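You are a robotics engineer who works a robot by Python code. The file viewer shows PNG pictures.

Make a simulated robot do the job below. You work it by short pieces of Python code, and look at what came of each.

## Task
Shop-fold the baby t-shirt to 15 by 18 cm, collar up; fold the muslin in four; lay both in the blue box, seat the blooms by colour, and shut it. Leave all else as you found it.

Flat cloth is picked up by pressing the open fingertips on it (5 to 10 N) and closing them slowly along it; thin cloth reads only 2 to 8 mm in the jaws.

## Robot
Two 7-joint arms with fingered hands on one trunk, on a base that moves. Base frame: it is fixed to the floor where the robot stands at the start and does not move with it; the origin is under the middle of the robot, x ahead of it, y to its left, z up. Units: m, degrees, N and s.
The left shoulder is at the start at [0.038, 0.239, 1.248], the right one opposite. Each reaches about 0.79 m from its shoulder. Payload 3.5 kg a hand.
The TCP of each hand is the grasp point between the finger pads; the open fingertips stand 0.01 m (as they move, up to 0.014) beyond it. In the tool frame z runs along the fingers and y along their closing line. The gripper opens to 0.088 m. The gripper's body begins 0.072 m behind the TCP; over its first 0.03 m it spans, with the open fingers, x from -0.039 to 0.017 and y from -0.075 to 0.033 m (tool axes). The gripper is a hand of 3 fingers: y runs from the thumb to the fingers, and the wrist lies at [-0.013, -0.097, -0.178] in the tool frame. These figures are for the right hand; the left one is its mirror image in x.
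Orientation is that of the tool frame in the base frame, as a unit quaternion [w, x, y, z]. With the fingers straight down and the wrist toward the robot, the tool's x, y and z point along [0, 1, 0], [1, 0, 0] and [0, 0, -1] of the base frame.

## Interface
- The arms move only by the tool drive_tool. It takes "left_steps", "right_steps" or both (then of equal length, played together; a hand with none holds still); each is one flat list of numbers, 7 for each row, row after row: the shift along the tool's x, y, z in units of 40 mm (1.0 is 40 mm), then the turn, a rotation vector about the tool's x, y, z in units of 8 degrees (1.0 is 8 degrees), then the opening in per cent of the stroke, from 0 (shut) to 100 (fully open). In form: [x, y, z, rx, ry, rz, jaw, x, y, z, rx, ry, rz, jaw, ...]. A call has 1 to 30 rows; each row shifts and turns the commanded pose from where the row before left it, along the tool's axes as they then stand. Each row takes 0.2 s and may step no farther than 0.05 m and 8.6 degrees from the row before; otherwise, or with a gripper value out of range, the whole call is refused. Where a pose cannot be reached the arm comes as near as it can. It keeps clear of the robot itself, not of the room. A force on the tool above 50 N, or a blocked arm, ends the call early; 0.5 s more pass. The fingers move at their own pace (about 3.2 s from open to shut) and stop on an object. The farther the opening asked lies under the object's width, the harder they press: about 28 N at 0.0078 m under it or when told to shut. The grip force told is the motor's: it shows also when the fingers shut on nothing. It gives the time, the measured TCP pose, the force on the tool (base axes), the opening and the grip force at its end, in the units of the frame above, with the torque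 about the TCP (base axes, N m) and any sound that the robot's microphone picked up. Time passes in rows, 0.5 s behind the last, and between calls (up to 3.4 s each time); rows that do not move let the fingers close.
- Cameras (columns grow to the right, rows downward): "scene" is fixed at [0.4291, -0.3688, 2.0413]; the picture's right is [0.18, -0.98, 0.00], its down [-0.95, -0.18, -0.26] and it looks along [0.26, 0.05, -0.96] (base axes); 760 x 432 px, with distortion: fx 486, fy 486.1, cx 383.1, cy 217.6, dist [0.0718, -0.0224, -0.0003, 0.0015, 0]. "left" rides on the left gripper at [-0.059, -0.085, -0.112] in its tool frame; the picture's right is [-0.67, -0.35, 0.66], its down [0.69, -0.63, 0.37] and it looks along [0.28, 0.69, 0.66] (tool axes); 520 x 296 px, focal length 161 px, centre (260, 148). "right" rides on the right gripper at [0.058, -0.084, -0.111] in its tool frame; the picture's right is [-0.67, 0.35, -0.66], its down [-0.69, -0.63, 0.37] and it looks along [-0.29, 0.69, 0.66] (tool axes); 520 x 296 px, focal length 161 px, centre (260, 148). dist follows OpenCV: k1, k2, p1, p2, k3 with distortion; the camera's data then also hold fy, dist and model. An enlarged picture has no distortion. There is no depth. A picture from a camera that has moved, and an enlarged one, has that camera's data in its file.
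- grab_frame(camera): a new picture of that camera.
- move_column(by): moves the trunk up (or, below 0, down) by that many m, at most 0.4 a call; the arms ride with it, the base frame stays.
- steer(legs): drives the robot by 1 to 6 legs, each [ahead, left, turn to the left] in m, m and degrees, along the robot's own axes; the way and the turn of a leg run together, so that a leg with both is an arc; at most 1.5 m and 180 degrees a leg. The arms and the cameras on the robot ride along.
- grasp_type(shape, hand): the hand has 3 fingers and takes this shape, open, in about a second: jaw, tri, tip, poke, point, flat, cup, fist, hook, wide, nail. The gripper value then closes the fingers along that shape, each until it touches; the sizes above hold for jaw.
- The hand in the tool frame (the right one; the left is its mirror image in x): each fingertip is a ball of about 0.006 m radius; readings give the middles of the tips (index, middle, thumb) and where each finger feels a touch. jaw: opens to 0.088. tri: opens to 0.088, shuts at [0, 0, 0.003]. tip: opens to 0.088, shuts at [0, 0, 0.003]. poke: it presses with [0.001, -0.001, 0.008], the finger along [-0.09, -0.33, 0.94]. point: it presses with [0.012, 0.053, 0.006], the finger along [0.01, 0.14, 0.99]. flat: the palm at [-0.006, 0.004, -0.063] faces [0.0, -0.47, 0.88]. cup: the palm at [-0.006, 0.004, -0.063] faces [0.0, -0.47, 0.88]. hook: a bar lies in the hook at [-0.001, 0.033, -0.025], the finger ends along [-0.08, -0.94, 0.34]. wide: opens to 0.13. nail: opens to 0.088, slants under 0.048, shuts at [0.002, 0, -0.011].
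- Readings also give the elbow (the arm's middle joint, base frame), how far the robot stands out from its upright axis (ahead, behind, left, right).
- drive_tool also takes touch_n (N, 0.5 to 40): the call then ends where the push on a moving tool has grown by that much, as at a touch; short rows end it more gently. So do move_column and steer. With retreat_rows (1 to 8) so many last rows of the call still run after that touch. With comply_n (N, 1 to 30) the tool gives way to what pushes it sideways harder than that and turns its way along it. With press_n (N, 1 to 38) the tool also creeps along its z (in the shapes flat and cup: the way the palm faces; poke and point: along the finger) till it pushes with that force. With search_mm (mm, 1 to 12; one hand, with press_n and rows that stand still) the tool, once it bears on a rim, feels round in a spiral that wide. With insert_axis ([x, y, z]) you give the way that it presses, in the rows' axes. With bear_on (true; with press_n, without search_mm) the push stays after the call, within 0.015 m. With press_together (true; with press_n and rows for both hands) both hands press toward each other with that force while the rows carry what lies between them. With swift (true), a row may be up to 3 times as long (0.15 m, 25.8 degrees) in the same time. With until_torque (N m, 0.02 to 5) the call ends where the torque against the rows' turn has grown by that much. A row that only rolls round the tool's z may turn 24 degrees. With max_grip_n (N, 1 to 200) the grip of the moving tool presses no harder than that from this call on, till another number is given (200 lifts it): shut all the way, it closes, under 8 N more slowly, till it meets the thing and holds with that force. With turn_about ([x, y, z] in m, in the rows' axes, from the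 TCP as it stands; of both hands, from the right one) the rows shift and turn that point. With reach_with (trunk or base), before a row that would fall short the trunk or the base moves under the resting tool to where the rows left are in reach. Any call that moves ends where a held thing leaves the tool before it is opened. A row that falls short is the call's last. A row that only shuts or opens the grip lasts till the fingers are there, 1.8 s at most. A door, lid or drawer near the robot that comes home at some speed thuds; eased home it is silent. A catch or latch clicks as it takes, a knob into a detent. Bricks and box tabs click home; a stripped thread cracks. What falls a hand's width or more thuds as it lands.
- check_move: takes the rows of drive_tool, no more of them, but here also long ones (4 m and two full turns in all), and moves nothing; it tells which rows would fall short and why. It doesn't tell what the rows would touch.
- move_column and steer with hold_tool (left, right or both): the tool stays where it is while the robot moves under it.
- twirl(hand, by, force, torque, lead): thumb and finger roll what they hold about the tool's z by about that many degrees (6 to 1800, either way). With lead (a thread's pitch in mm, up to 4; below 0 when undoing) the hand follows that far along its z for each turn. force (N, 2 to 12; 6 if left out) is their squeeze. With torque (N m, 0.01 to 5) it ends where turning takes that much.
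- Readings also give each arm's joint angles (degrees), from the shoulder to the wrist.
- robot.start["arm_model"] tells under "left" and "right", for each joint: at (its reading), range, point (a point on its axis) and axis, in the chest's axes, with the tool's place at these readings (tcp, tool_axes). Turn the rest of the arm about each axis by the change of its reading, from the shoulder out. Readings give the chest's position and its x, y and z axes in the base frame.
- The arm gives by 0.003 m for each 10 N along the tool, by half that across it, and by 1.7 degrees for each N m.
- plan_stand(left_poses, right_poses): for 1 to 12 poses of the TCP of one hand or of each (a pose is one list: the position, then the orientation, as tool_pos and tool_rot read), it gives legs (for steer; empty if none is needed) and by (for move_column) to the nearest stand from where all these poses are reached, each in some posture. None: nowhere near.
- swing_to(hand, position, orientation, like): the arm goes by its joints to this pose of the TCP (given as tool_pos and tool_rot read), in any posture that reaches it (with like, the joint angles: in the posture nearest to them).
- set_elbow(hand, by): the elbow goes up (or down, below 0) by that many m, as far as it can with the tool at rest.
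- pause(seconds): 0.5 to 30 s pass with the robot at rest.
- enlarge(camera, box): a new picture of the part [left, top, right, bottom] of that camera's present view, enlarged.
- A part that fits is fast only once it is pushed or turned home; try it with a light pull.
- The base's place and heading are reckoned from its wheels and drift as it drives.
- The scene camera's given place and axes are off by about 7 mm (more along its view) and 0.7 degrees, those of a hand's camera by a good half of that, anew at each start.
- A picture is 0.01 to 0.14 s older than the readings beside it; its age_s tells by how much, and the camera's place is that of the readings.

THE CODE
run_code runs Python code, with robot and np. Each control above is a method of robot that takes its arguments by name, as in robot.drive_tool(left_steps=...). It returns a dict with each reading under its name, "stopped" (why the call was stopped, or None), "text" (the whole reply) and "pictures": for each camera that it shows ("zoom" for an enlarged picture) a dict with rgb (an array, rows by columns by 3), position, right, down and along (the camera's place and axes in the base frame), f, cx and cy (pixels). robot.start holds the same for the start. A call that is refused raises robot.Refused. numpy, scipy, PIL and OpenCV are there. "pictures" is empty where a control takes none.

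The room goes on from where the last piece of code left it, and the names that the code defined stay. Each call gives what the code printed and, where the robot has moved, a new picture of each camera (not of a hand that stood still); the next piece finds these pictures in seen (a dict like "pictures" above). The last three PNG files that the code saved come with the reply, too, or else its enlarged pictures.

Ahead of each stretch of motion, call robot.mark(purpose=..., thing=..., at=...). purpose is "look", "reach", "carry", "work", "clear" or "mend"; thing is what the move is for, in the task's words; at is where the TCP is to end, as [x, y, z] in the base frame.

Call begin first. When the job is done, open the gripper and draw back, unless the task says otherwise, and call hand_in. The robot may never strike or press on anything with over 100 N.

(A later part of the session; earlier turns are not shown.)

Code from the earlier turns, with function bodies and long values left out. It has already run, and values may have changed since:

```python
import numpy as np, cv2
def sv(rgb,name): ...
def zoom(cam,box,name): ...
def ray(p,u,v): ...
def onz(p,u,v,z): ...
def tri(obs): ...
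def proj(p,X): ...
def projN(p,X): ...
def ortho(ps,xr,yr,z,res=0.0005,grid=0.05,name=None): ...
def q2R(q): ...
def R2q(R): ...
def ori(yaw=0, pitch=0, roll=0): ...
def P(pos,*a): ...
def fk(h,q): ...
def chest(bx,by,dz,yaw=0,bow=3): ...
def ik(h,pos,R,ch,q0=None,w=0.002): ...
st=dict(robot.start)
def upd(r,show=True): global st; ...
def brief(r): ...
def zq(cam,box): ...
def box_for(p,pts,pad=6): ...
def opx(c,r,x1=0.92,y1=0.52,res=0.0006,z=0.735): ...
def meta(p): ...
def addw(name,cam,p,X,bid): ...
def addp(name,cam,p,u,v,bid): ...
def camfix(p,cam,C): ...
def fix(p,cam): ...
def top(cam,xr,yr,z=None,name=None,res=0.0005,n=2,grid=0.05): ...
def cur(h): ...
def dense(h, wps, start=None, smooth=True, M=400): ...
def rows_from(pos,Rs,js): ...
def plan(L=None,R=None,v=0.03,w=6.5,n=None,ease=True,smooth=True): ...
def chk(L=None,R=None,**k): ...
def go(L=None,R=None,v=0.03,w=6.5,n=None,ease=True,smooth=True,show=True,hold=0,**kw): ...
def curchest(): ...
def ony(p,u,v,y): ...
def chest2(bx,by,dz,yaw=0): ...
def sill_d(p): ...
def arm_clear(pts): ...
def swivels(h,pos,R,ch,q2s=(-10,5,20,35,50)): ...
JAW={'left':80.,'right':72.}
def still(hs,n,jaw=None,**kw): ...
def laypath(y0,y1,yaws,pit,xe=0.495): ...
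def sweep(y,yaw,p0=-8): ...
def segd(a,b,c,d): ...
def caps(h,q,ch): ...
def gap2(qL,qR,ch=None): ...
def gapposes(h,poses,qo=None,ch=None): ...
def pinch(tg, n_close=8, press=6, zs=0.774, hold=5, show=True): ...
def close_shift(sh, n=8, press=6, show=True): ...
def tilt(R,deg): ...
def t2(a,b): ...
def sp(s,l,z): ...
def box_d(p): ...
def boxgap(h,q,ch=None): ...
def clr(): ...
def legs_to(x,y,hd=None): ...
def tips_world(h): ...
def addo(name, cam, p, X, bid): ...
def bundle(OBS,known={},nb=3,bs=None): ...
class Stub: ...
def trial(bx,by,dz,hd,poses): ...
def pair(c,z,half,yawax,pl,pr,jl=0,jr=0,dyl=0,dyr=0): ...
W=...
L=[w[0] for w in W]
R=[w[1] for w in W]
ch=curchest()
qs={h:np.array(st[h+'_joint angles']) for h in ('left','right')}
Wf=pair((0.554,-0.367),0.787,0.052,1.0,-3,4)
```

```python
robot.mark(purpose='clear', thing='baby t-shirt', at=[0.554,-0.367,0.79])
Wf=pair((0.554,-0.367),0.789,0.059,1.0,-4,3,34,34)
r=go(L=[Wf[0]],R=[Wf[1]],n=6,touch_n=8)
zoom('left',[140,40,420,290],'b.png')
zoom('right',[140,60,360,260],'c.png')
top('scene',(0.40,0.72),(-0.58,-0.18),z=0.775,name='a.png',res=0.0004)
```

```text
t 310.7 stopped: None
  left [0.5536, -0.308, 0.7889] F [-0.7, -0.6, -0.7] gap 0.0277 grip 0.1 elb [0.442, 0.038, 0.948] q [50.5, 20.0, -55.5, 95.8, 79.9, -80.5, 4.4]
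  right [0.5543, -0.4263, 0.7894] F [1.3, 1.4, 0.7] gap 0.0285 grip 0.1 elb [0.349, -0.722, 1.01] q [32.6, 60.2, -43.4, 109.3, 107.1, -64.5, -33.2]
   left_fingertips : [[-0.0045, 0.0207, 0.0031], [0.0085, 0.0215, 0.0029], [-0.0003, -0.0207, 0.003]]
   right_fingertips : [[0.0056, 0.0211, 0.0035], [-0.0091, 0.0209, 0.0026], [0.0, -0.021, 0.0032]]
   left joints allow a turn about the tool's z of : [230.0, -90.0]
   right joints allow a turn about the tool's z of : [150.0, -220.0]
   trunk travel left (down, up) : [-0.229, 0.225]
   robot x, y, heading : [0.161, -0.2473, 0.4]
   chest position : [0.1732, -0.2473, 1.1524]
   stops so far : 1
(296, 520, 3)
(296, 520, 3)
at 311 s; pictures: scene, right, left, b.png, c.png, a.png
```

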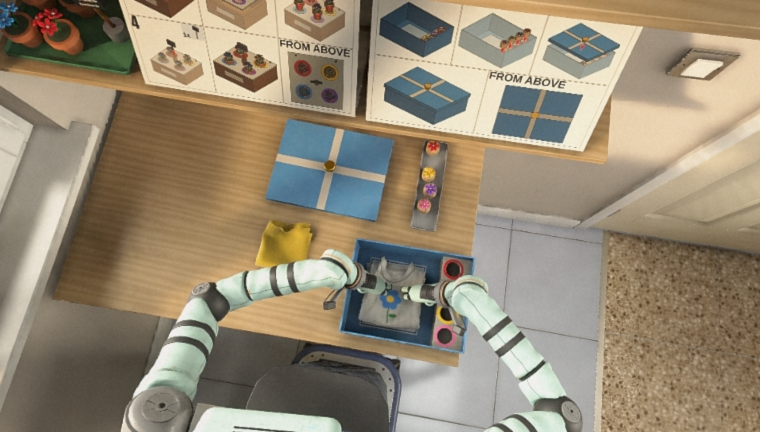

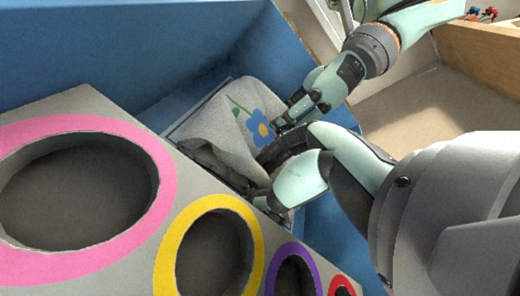

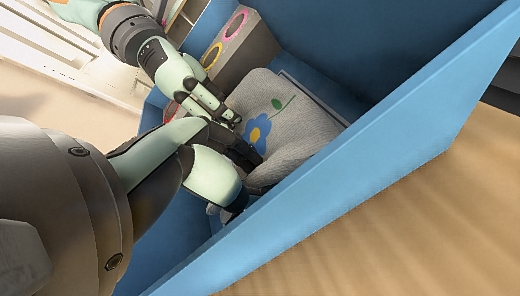

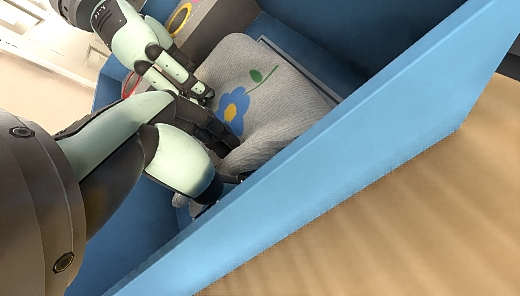

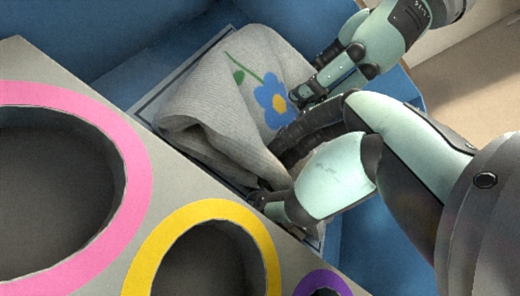

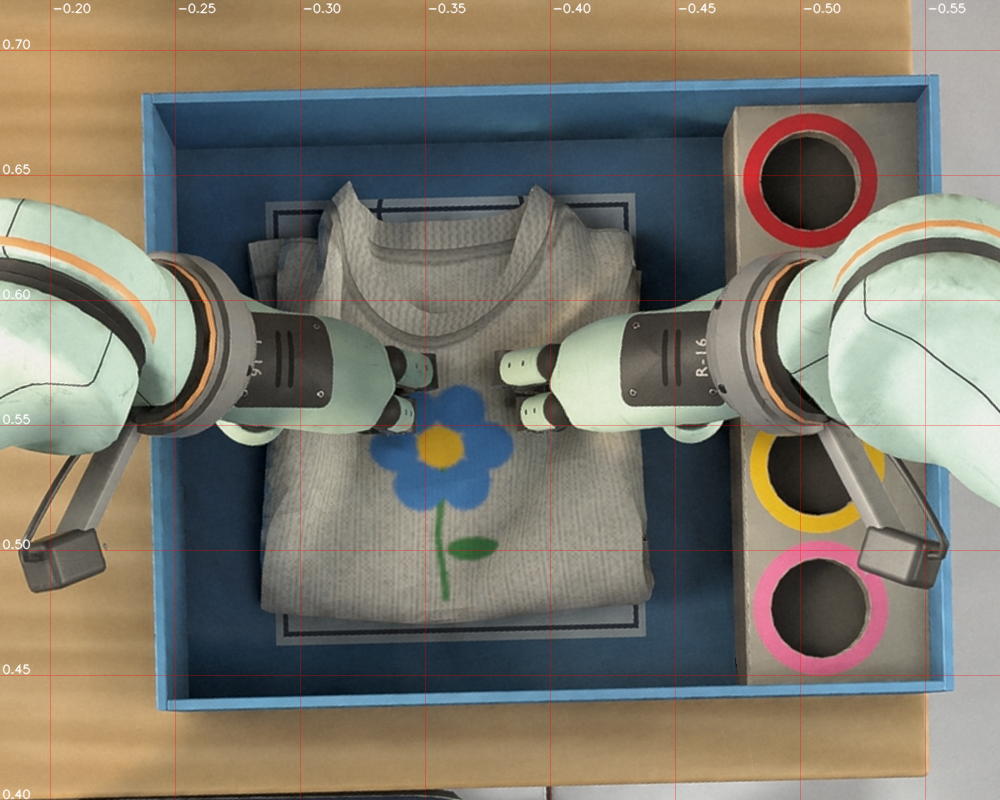

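```python
W=[pair((0.554,-0.367),0.796,0.063,1.0,-4,2,50,50),pair((0.554,-0.367),0.83,0.067,1.0,-2,2,50,50),pair((0.56,-0.355),0.90,0.080,1.0,0,3,48,48)]
L=[w[0] for w in W]; R=[w[1] for w in W]
r=go(L=L,R=R,v=0.014)
zoom('left',[180,60,440,290],'b.png')
zoom('right',[100,60,360,290],'c.png')
top('scene',(0.40,0.72),(-0.58,-0.18),z=0.78,name='a.png',res=0.0004)
```

```text
t 316.9 stopped: None
  left [0.5572, -0.2748, 0.9002] F [-0.1, -0.6, -1.6] gap 0.0424 grip 0.0 elb [0.468, 0.081, 0.996] q [57.4, 30.2, -48.4, 110.6, 93.5, -88.1, 15.0]
  right [0.5622, -0.435, 0.8999] F [2.1, 1.7, 0.4] gap 0.0421 grip 0.1 elb [0.361, -0.743, 1.073] q [40.7, 70.2, -37.6, 117.6, 120.2, -71.2, -23.6]
   left_fingertips : [[-0.0055, 0.0267, 0.0032], [0.0088, 0.0273, 0.0028], [0.0005, -0.0281, 0.0032]]
   right_fingertips : [[0.0052, 0.0269, 0.0045], [-0.009, 0.0267, 0.0028], [-0.0007, -0.0277, 0.0033]]
   left joints allow a turn about the tool's z of : [120.0, -90.0]
   right joints allow a turn about the tool's z of : [120.0, -230.0]
   trunk travel left (down, up) : [-0.229, 0.225]
   robot x, y, heading : [0.161, -0.2473, 0.4]
   chest position : [0.1734, -0.2471, 1.1523]
   stops so far : 1
(296, 520, 3)
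(296, 520, 3)
at 317 s; pictures: scene, right, left, b.png, c.png, a.png
```

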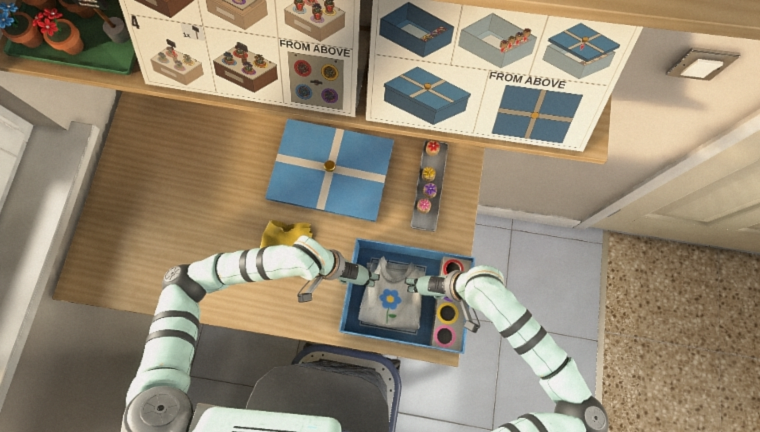

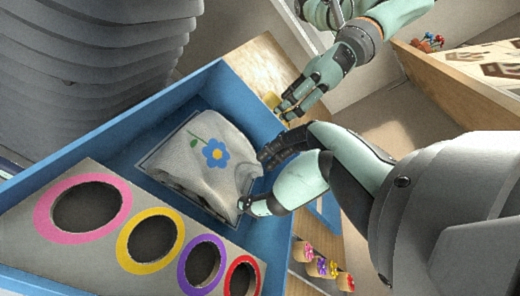

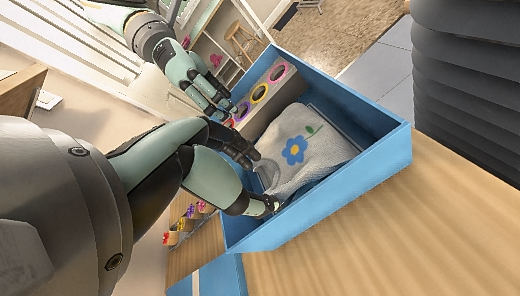

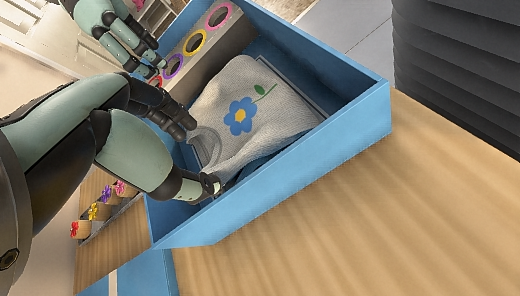

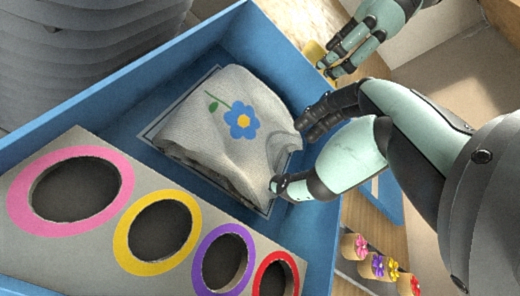

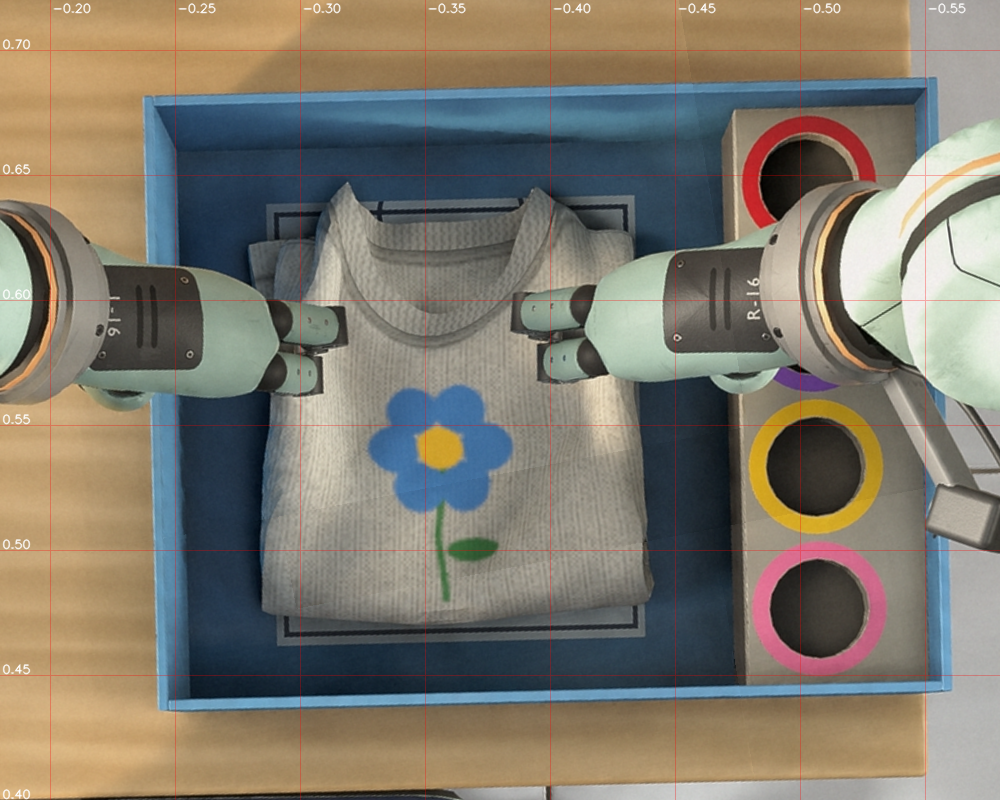

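```python
RM=ori(88,4)
L=[((0.56,-0.10,0.925),ori(-80),48),((0.55,0.06,0.935),ori(-65),48),((0.54,0.14,0.935),ori(-50),48)]
R=[((0.59,-0.29,0.915),ori(88,3),46),((0.618,-0.15,0.895),RM,45),((0.625,-0.106,0.85),RM,45),((0.625,-0.1045,0.812),RM,45)]
t=chk(L,R)['text']
if 'every row' in t:
    robot.mark(purpose='reach', thing='muslin', at=[0.625,-0.1045,0.772])
    r=go(L=L,R=R,v=0.03)
    print(clr())
    top('right',(0.52,0.74),(-0.18,0.06),z=0.768,name='c.png',res=0.0003)
    top('scene',(0.42,0.76),(-0.58,0.06),z=0.775,name='a.png',res=0.0005)
```

```text
18 rows; every row is in reach
left fingertips at the last pose, as now bent (base frame): [[0.555, 0.116, 0.93], [0.566, 0.125, 0.93], [0.524, 0.161, 0.93]]
right fingertips at the last pose, as now bent (base frame): [[0.621, -0.077, 0.809], [0.635, -0.078, 0.81], [0.624, -0.132, 0.806]]
t 321.7 stopped: None
  left [0.5414, 0.1396, 0.9323] F [0.0, 0.7, -1.5] gap 0.0424 grip 0.1 elb [0.208, 0.292, 1.097] q [-7.2, 79.4, 14.8, 115.6, 121.5, -73.3, -14.0]
  right [0.6248, -0.1046, 0.811] F [2.5, 1.1, 0.1] gap 0.04 grip 0.0 elb [0.488, -0.464, 0.999] q [65.5, 12.0, -59.8, 71.0, 90.4, -62.3, -12.4]
   left_fingertips : [[-0.0055, 0.0267, 0.0032], [0.0088, 0.0273, 0.0028], [0.0005, -0.0281, 0.0032]]
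   right_fingertips : [[0.005, 0.0258, 0.0044], [-0.0087, 0.0261, 0.0033], [0.0002, -0.0269, 0.0036]]
   left joints allow a turn about the tool's z of : [70.0, -110.0]
   right joints allow a turn about the tool's z of : [100.0, -50.0]
   trunk travel left (down, up) : [-0.229, 0.225]
   robot x, y, heading : [0.161, -0.2473, 0.4]
   chest position : [0.1732, -0.2442, 1.1518]
   stops so far : 1
  clearance sill/window [0.272 0.314] box R [0.087, 0.078, 0.059, 0.079, 0.126, 0.059] arms 0.207
None
at 322 s; pictures: scene, right, left, c.png, a.png
```

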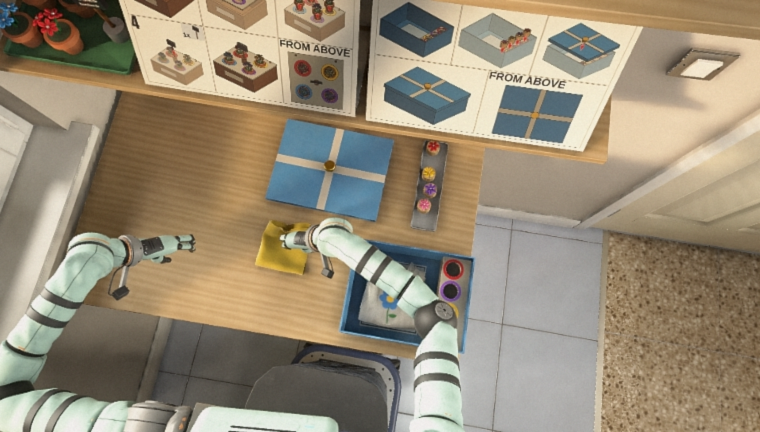

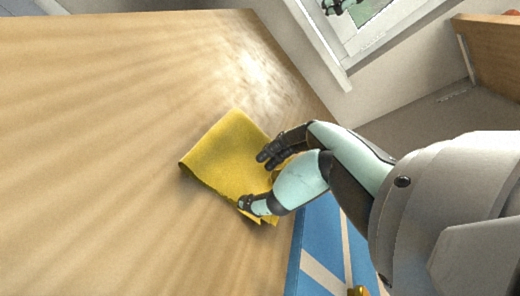

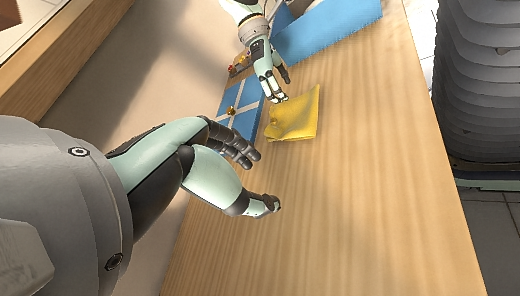

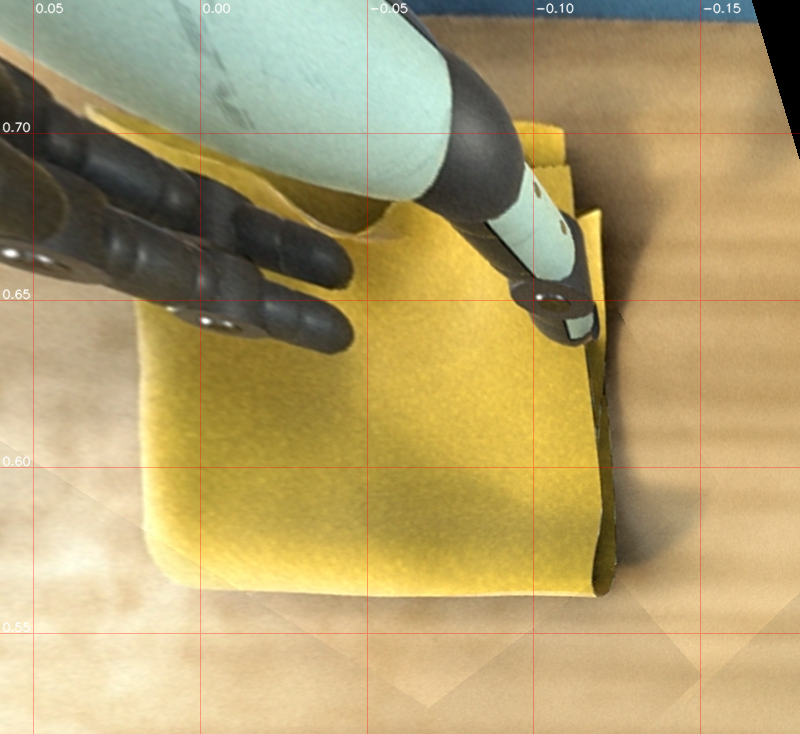

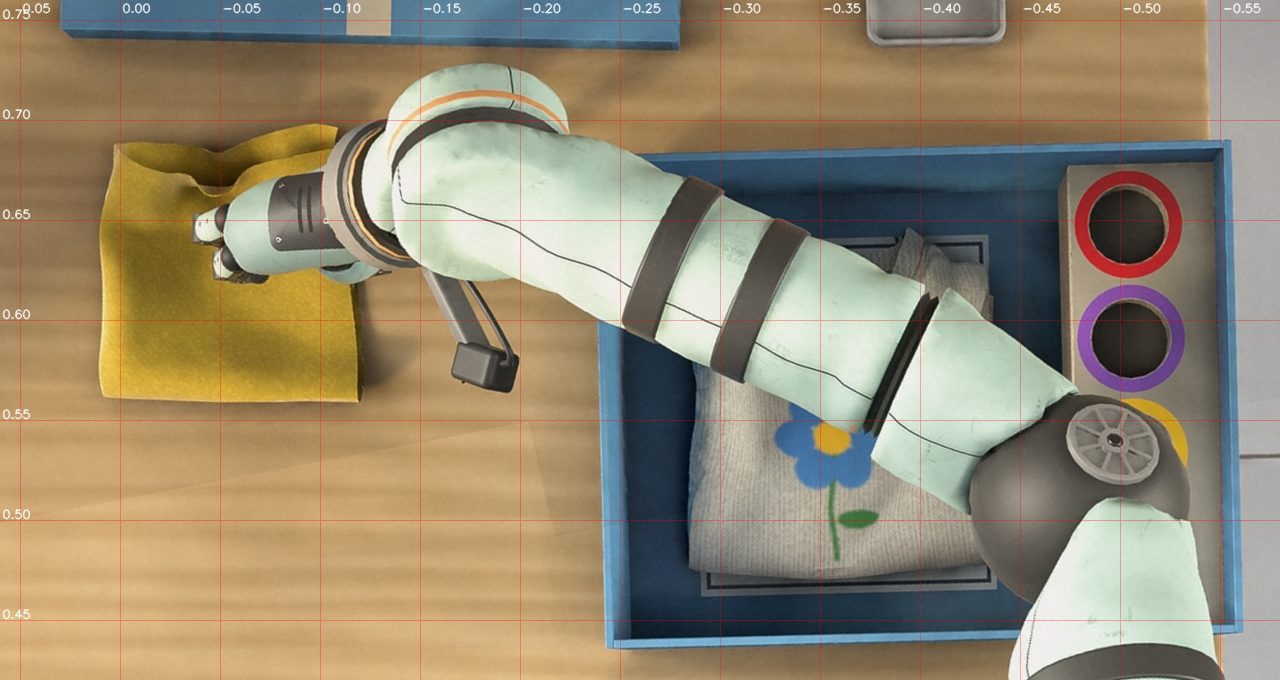

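```python
r=go(R=[((0.627,-0.1055,0.775),RM,45)],v=0.012,show=False)
r=still(['right'],4,press_n=6,max_grip_n=15)
print({k:r[k] for k in r if 'touch' in k}); print(tips_world('right')); print(clr())
zoom('right',[170,110,310,240],'c.png')
```

```text
t 323.8 stopped: None
  left [0.5411, 0.1396, 0.9323] F [-0.2, 0.6, -1.4] gap 0.0424 grip 0.0 elb [0.208, 0.292, 1.096] q [-7.2, 79.4, 14.7, 115.5, 121.5, -73.3, -14.1]
  right [0.6271, -0.1052, 0.7719] F [2.3, 1.2, 4.7] gap 0.04 grip 0.0 elb [0.4769, -0.453, 0.984] q [62.7, 9.0, -60.0, 64.1, 89.7, -59.0, -19.9]
   left_mean force : [0.1, 0.67, -1.39]
   left_fingertips : [[-0.0055, 0.0267, 0.0032], [0.0088, 0.0273, 0.0028], [0.0005, -0.0281, 0.0032]]
   right_mean force : [2.09, 1.78, 2.97]
   right_fingertips : [[0.005, 0.0258, 0.0044], [-0.0087, 0.0261, 0.0033], [0.0004, -0.0267, 0.0024]]
   right_touch : [None, None, [0.0029, -0.0294, 0.01]]
   right joints allow a turn about the tool's z of : [100.0, -40.0]
   trunk travel left (down, up) : [-0.229, 0.225]
   robot x, y, heading : [0.161, -0.2473, 0.4]
   chest position : [0.1726, -0.2442, 1.1518]
   stops so far : 1
{'right_touch': [None, None, [0.0029, -0.0294, 0.01]]}
[array([ 0.623 , -0.079 ,  0.7692]), array([ 0.6367, -0.0793,  0.7703]), array([ 0.6258, -0.1317,  0.7678])]
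  clearance sill/window [0.272 0.314] box R [0.071, 0.043, 0.031, 0.067, 0.126, 0.035] arms 0.227
None
(296, 520, 3)
at 324 s; pictures: scene, right, c.png
```

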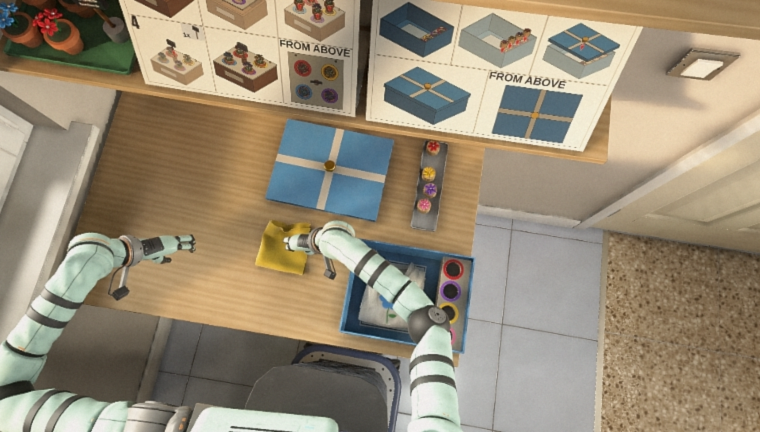

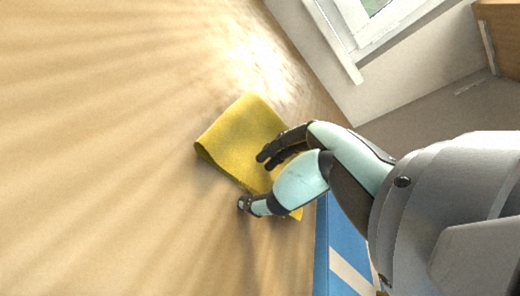

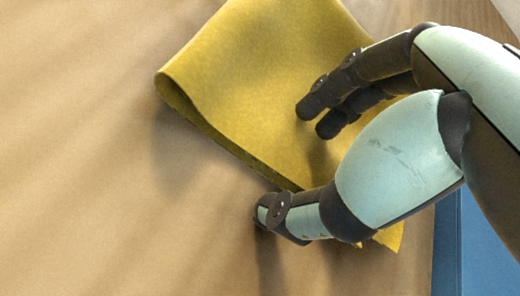

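```python
rx=[0,0,-0.5,-0.7,-0.8,-0.6,0,0,0]
rows=[]
for i,a in enumerate(rx):
    rows+=[0,0.016/9/0.04,0,a/8,0,0,45*(1-(i+1)/9)]
rows+=[0,0,0,0,0,0,0]
r=upd(robot.drive_tool(right_steps=rows,press_n=7,turn_about=[0,0.02,0.008],max_grip_n=15)); JAW['right']=0
print(tips_world('right')); print(clr())
zoom('right',[170,110,310,240],'c.png')
zoom('left',[250,60,340,150],'b.png')
top('scene',(0.52,0.74),(-0.18,0.06),z=0.775,name='a.png',res=0.0003)
```

```text
t 326.3 stopped: None
  left [0.541, 0.1396, 0.9324] F [-0.2, 0.0, -1.4] gap 0.0424 grip 0.0 elb [0.209, 0.292, 1.096] q [-7.1, 79.4, 14.6, 115.5, 121.5, -73.3, -14.1]
  right [0.6276, -0.0893, 0.7706] F [2.6, -1.4, 8.1] gap 0.0079 grip 15.4 elb [0.473, -0.441, 0.98] q [62.2, 6.5, -58.7, 60.9, 90.2, -56.5, -24.0]
   left_fingertips : [[-0.0055, 0.0267, 0.0032], [0.0088, 0.0273, 0.0028], [0.0005, -0.0281, 0.0032]]
   right_fingertips : [[0.0054, 0.0077, 0.0035], [-0.0094, 0.0077, 0.0031], [0.0007, -0.0043, 0.0002]]
   right joints allow a turn about the tool's z of : [90.0, -30.0]
   trunk travel left (down, up) : [-0.229, 0.225]
   robot x, y, heading : [0.161, -0.2473, 0.4]
   chest position : [0.1724, -0.2445, 1.1518]
   stops so far : 1
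[array([ 0.6225, -0.0811,  0.768 ]), array([ 0.6373, -0.0816,  0.7684]), array([ 0.6268, -0.0935,  0.7699])]
  clearance sill/window [0.272 0.315] box R [0.068, 0.037, 0.033, 0.078, 0.14, 0.044] arms 0.216
None
(296, 520, 3)
(296, 520, 3)
at 326 s; pictures: scene, right, c.png, b.png, a.png
```

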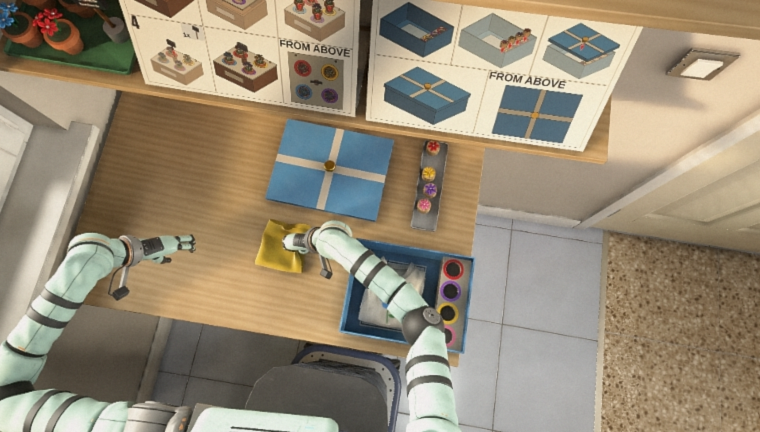

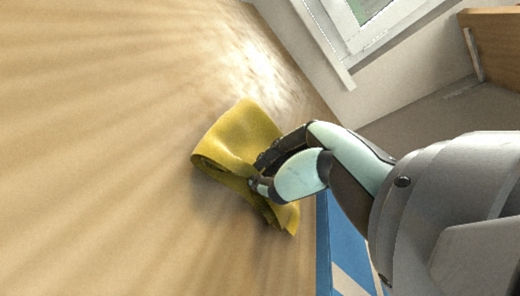

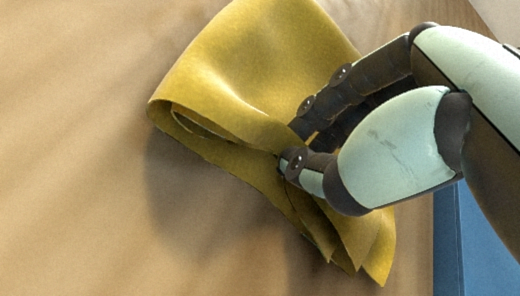

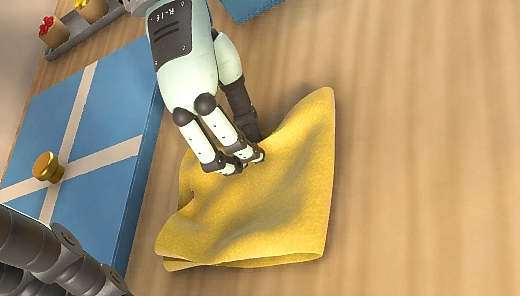

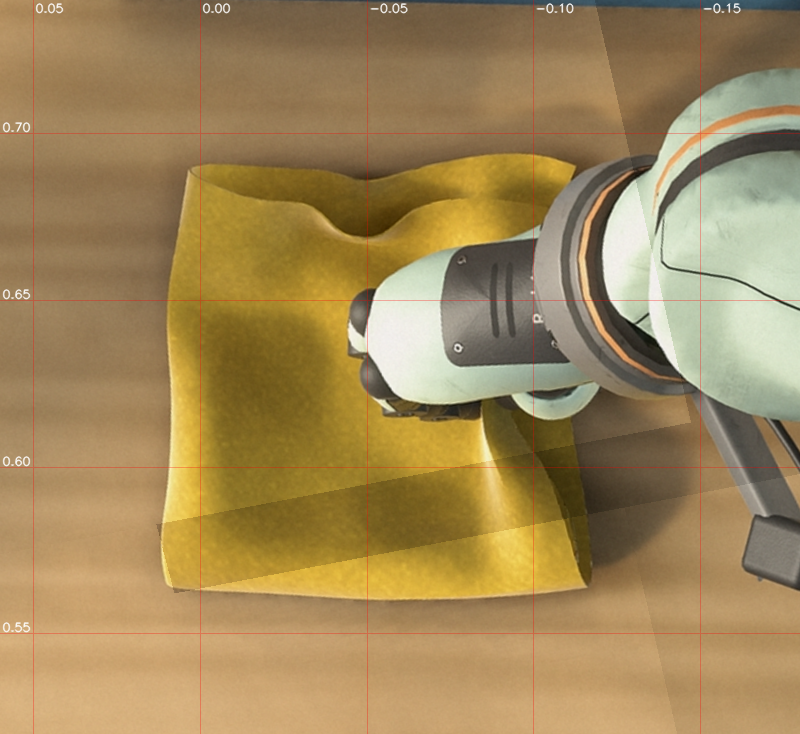

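```python
robot.mark(purpose='carry', thing='muslin', at=[0.54,-0.40,0.81])
RM2=ori(88,7)
r=go(R=[((0.627,-0.088,0.785),RM2,0),((0.627,-0.080,0.83),RM2,0)],v=0.01)
zoom('right',[150,90,330,260],'c.png')
zoom('left',[250,50,350,150],'b.png')
```

```text
t 328.4 stopped: None
  left [0.5413, 0.1398, 0.9322] F [-1.0, -0.4, -1.9] gap 0.0424 grip 0.2 elb [0.208, 0.292, 1.097] q [-7.2, 79.4, 14.8, 115.6, 121.5, -73.3, -14.0]
  right [0.627, -0.08, 0.8277] F [2.4, 1.3, -1.3] gap 0.0042 grip 15.0 elb [0.489, -0.448, 1.003] q [66.7, 9.1, -57.9, 68.4, 91.0, -61.2, -13.9]
   left_fingertips : [[-0.0055, 0.0267, 0.0032], [0.0088, 0.0273, 0.0028], [0.0005, -0.0281, 0.0032]]
   right_fingertips : [[0.0068, 0.0064, 0.0035], [-0.0094, 0.0069, 0.0026], [0.0019, -0.0055, 0.0012]]
   right joints allow a turn about the tool's z of : [100.0, -40.0]
   trunk travel left (down, up) : [-0.229, 0.226]
   robot x, y, heading : [0.161, -0.2473, 0.4]
   chest position : [0.1732, -0.2439, 1.1518]
   stops so far : 1
(296, 520, 3)
(296, 520, 3)
at 329 s; pictures: scene, right, c.png, b.png
```

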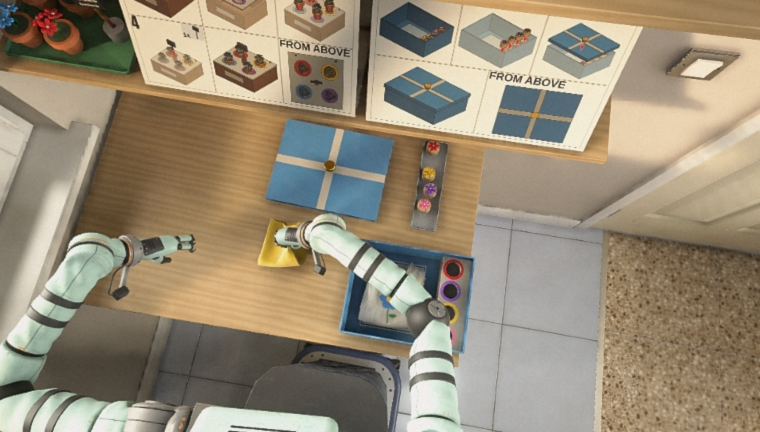

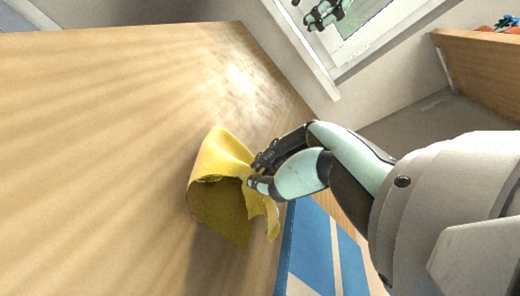

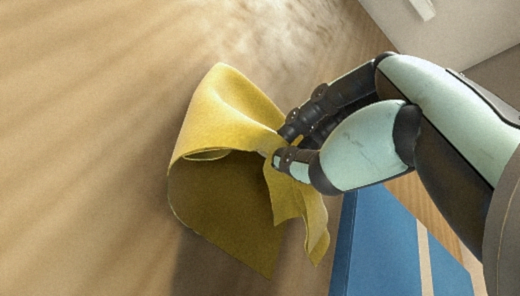

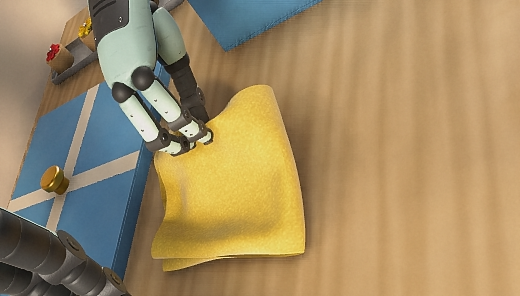

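```python
robot.mark(purpose='mend', thing='muslin', at=[0.627,-0.105,0.778])
r=go(R=[((0.627,-0.086,0.80),ori(88,5),0),((0.627,-0.092,0.779),ori(88,2),0)],v=0.012,show=False)
r=go(R=[((0.627,-0.105,0.778),ori(88,0),34)],n=5)
print(clr())
zoom('right',[150,90,330,260],'c.png')
zoom('left',[250,50,350,150],'b.png')
top('scene',(0.52,0.74),(-0.18,0.06),z=0.775,name='a.png',res=0.0003)
```

```text
t 331.7 stopped: None
  left [0.5413, 0.1397, 0.9322] F [-1.1, -0.3, -1.9] gap 0.0424 grip 0.1 elb [0.208, 0.292, 1.097] q [-7.2, 79.4, 14.8, 115.6, 121.5, -73.3, -14.0]
  right [0.6275, -0.1046, 0.7779] F [0.2, 2.2, -0.5] gap 0.0293 grip 0.0 elb [0.483, -0.446, 0.993] q [65.0, 8.3, -61.0, 63.9, 88.9, -62.5, -15.4]
   left_fingertips : [[-0.0055, 0.0267, 0.0032], [0.0088, 0.0273, 0.0028], [0.0005, -0.0281, 0.0032]]
   right_fingertips : [[0.005, 0.0214, 0.0024], [-0.0097, 0.0207, 0.0027], [0.0003, -0.0204, 0.002]]
   right joints allow a turn about the tool's z of : [100.0, -30.0]
   trunk travel left (down, up) : [-0.229, 0.226]
   robot x, y, heading : [0.161, -0.2473, 0.4]
   chest position : [0.1732, -0.244, 1.1518]
   stops so far : 1
  clearance sill/window [0.272 0.314] box R [0.08, 0.055, 0.045, 0.075, 0.128, 0.046] arms 0.221
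None
(296, 520, 3)
(296, 520, 3)
at 332 s; pictures: scene, right, c.png, b.png, a.png
```

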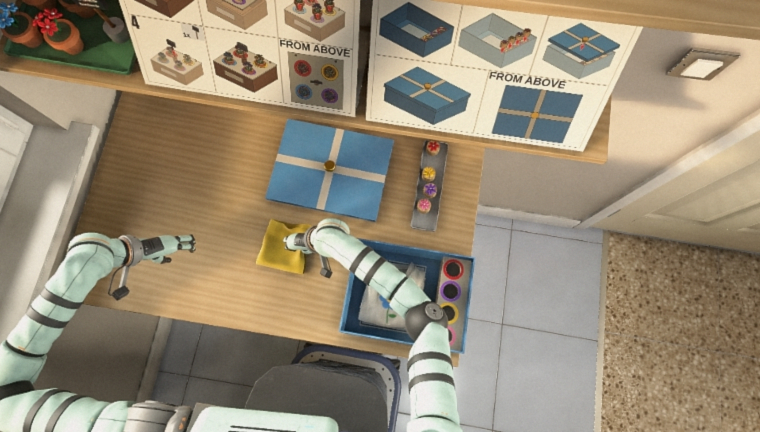

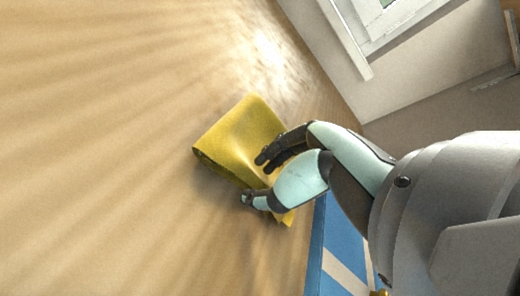

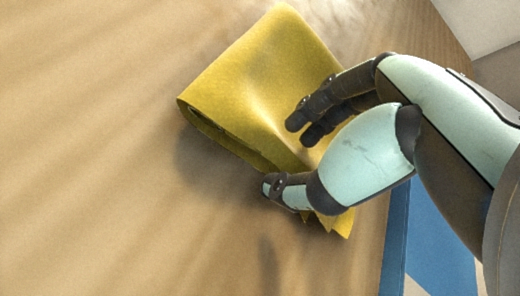

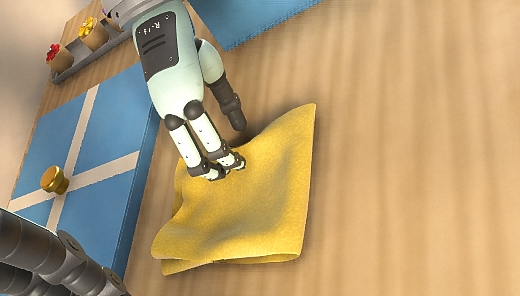

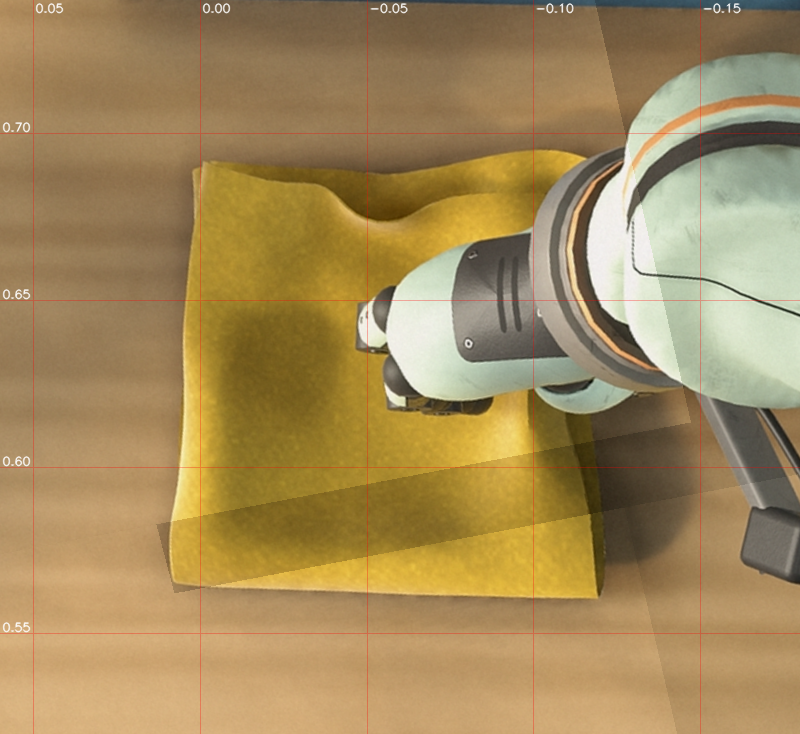

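```python
zoom('scene',[385,130,475,235],'a.png')
zoom('scene',[370,0,650,150],'b.png')
zoom('scene',[455,5,545,75],'c.png')
```

```text
(434, 760, 3)
(434, 760, 3)
(434, 760, 3)
at 332 s; pictures: a.png, b.png, c.png
```

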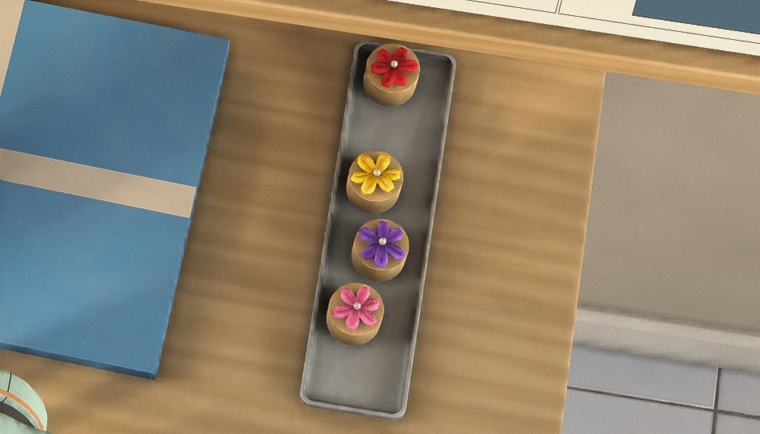

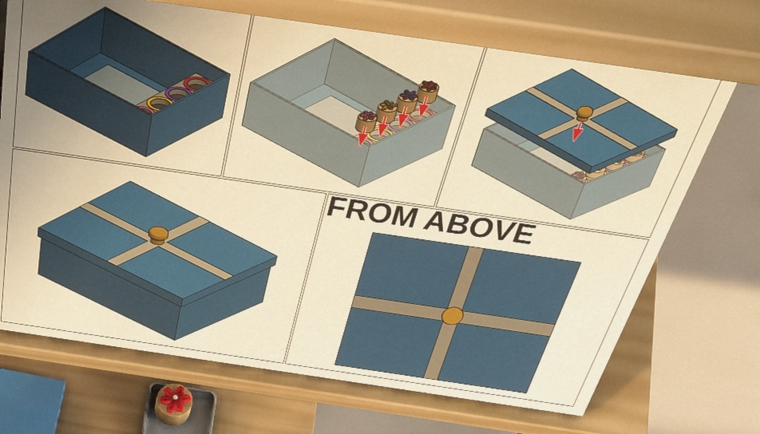

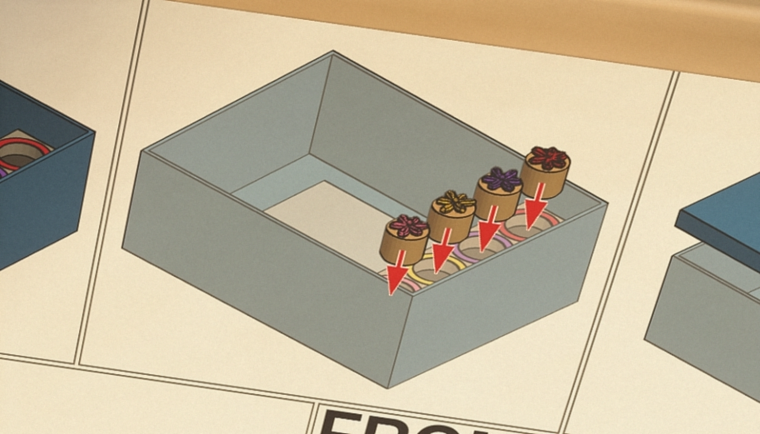

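```python
r=go(R=[((0.627,-0.127,0.7775),ori(88,0),30)],v=0.008,show=False)
LM=ori(-90,4)
L=[((0.57,0.09,0.915),ori(-66,1),47),((0.615,0.01,0.865),ori(-86,3),45),((0.626,-0.009,0.818),LM,45)]
R=[((0.627,-0.132,0.81),ori(88,0),32),((0.625,-0.16,0.895),ori(86,0),36),((0.60,-0.36,0.925),ori(68),45),((0.55,-0.63,0.925),ori(35),55)]
t=chk(L,R)['text']
if 'every row' in t:
    robot.mark(purpose='reach', thing='muslin', at=[0.626,-0.009,0.772])
    r=go(L=L,R=R,v=0.03)
    print(clr())
    top('left',(0.52,0.74),(-0.18,0.06),z=0.768,name='b.png',res=0.0003)
    top('scene',(0.52,0.74),(-0.18,0.06),z=0.775,name='a.png',res=0.0003)
    zoom('left',[200,90,380,260],'c.png')
```

```text
29 rows; every row is in reach
left fingertips at the last pose, as now bent (base frame): [[0.621, -0.036, 0.818], [0.635, -0.036, 0.818], [0.626, 0.019, 0.814]]
right fingertips at the last pose, as now bent (base frame): [[0.563, -0.615, 0.921], [0.571, -0.626, 0.922], [0.535, -0.64, 0.923]]
t 339.6 stopped: None
  left [0.6261, -0.0085, 0.8191] F [-0.5, 0.0, 0.6] gap 0.04 grip 0.0 elb [0.368, 0.202, 0.988] q [35.1, 51.1, -26.1, 89.5, 121.4, -91.4, -40.3]
  right [0.5501, -0.6296, 0.9254] F [1.0, -0.2, 0.6] gap 0.0471 grip 0.1 elb [0.248, -0.763, 1.265] q [19.7, 115.8, -39.0, 122.0, 127.5, -23.3, -23.4]
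   left_fingertips : [[-0.0052, 0.0258, 0.0034], [0.0092, 0.0254, 0.0034], [0.0, -0.0271, 0.0034]]
   right_fingertips : [[0.005, 0.0302, 0.0029], [-0.0106, 0.0298, 0.0025], [0.0, -0.0308, 0.0016]]
   left joints allow a turn about the tool's z of : [200.0, -180.0]
   right joints allow a turn about the tool's z of : [0.0, -90.0]
   trunk travel left (down, up) : [-0.229, 0.226]
   robot x, y, heading : [0.161, -0.2473, 0.4]
   chest position : [0.1729, -0.2466, 1.1518]
   stops so far : 1
  clearance sill/window [0.284 0.407] box R [0.31, 0.235, 0.17, 0.088, 0.086, 0.175] arms 0.369
None
(296, 520, 3)
at 340 s; pictures: scene, right, left, b.png, a.png, c.png
```

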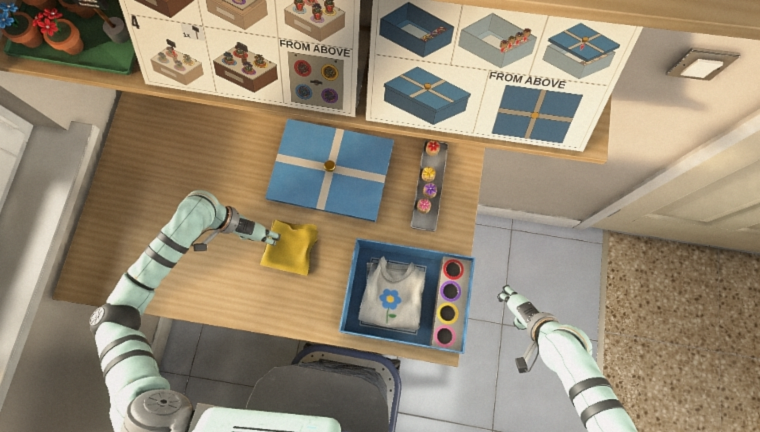

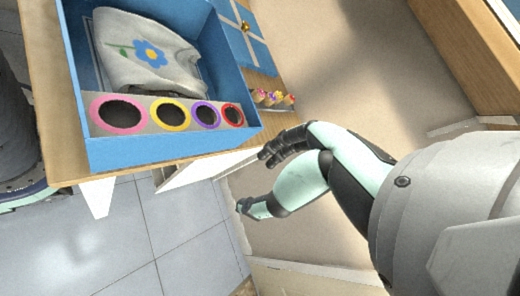

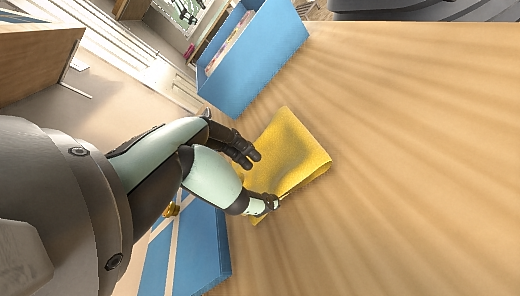

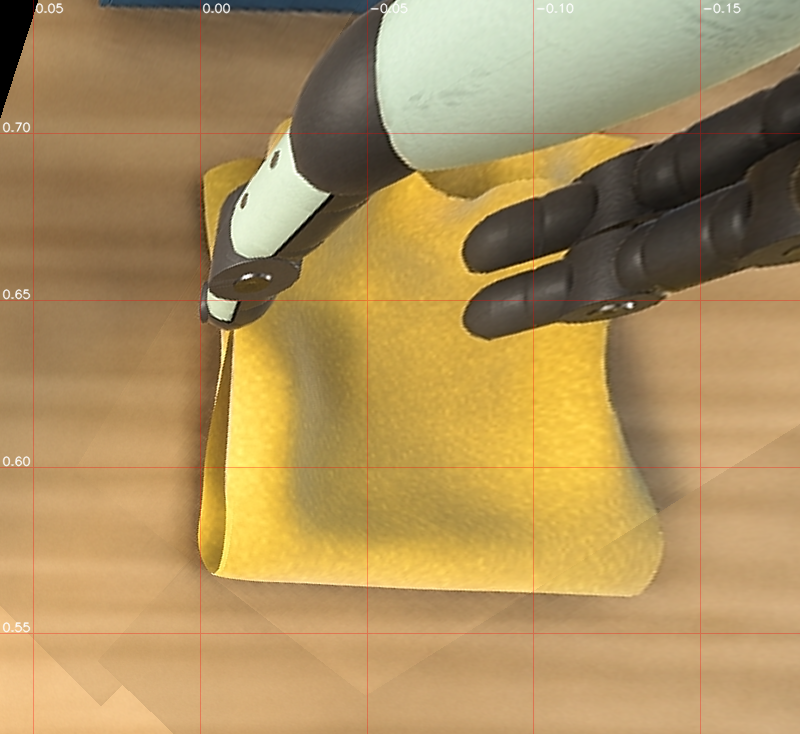

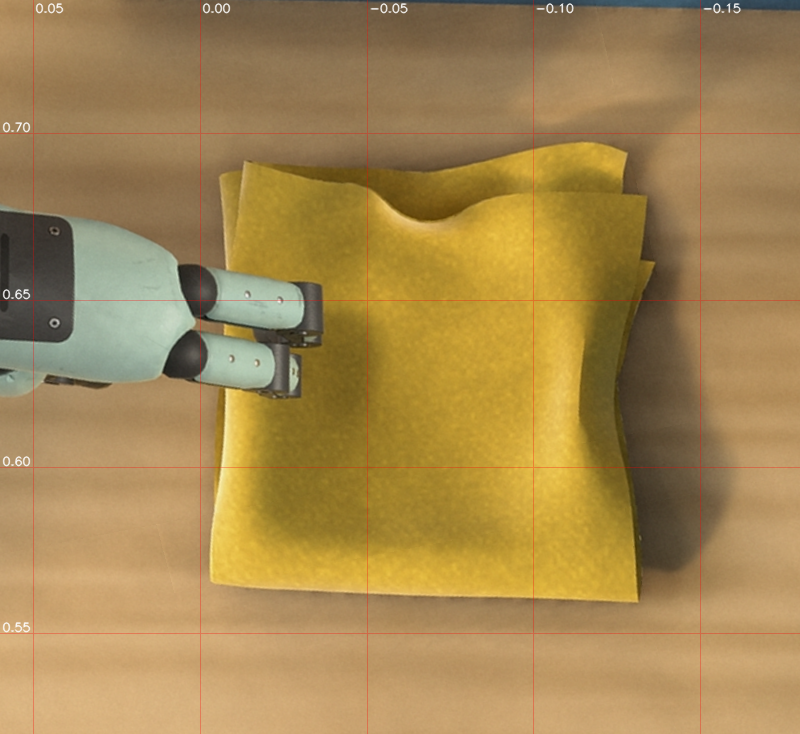

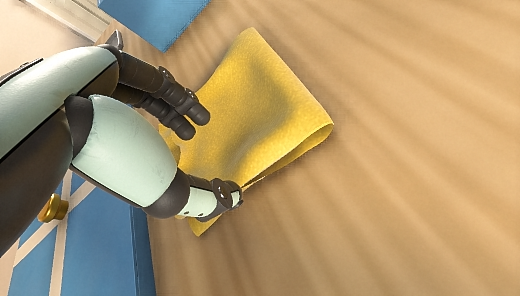

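```python
LM=ori(-91,4)
r=go(L=[((0.624,-0.020,0.80),LM,45),((0.624,-0.021,0.775),LM,45)],v=0.012,show=False)
r=still(['left'],4,press_n=6,max_grip_n=15)
print({k:r[k] for k in r if 'touch' in k}); print(tips_world('left'))
rx=[-0.3,-0.5,-0.8,-1.1,-1.3,-1.3,-1.0,-0.5,0]
rows=[]
for i,a in enumerate(rx):
    rows+=[0,0.016/9/0.04,0,a/8,0,0,45*(1-(i+1)/9)]
rows+=[0,0,0,0,0,0,0]
r=upd(robot.drive_tool(left_steps=rows,press_n=7,turn_about=[0,0.02,0.008],max_grip_n=15)); JAW['left']=0
print(tips_world('left'))
zoom('left',[200,100,360,250],'b.png')
top('scene',(0.52,0.74),(-0.18,0.06),z=0.775,name='a.png',res=0.0003)
```

```text
t 342.0 stopped: None
  left [0.6235, -0.0219, 0.7716] F [0.2, 0.5, 6.0] gap 0.0399 grip 0.1 elb [0.366, 0.183, 0.964] q [33.5, 45.7, -27.6, 84.4, 116.4, -88.9, -46.7]
  right [0.5496, -0.63, 0.9254] F [0.9, -0.2, 0.6] gap 0.0471 grip 0.1 elb [0.248, -0.763, 1.265] q [19.6, 115.7, -39.0, 121.9, 127.4, -23.4, -23.3]
   left_mean force : [0.01, 0.48, 2.54]
   left_fingertips : [[-0.0052, 0.0258, 0.0034], [0.0092, 0.0254, 0.0034], [-0.0003, -0.0265, 0.0026]]
   left_touch : [None, None, [-0.0025, -0.0299, 0.0099]]
   right_mean force : [0.93, -0.21, 0.57]
   right_fingertips : [[0.005, 0.0302, 0.0029], [-0.0106, 0.0298, 0.0025], [0.0, -0.0308, 0.0016]]
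   left joints allow a turn about the tool's z of : [190.0, -170.0]
   trunk travel left (down, up) : [-0.229, 0.226]
   robot x, y, heading : [0.161, -0.2473, 0.4]
   chest position : [0.1721, -0.247, 1.1519]
   stops so far : 1
{'left_touch': [None, None, [-0.0025, -0.0299, 0.0099]]}
[array([ 0.6178, -0.0478,  0.77  ]), array([ 0.6322, -0.0477,  0.77  ]), array([0.6237, 0.0044, 0.7672])]
t 344.5 stopped: None
  left [0.6238, -0.037, 0.7686] F [-0.1, 3.7, 6.8] gap 0.0099 grip 15.1 elb [0.363, 0.174, 0.953] q [32.2, 42.9, -25.4, 81.2, 120.9, -88.4, -51.9]
  right [0.5495, -0.6298, 0.9257] F [0.6, -0.6, 1.2] gap 0.0471 grip 0.1 elb [0.248, -0.763, 1.265] q [19.7, 115.7, -38.9, 121.9, 127.4, -23.4, -23.3]
   left_fingertips : [[-0.0046, 0.0081, 0.0019], [0.0091, 0.0094, 0.0021], [-0.0023, -0.0044, 0.0001]]
   left_touch : [None, None, [-0.0052, -0.0062, 0.0078]]
   right_fingertips : [[0.005, 0.0302, 0.0029], [-0.0106, 0.0298, 0.0025], [0.0, -0.0308, 0.0016]]
   left joints allow a turn about the tool's z of : [180.0, -170.0]
   trunk travel left (down, up) : [-0.229, 0.226]
   robot x, y, heading : [0.161, -0.2473, 0.4]
   chest position : [0.1718, -0.2467, 1.1518]
   stops so far : 1
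[array([ 0.619 , -0.0452,  0.7683]), array([ 0.6327, -0.0468,  0.7684]), array([ 0.6216, -0.0327,  0.7677])]
(296, 520, 3)
at 345 s; pictures: scene, left, b.png, a.png
```

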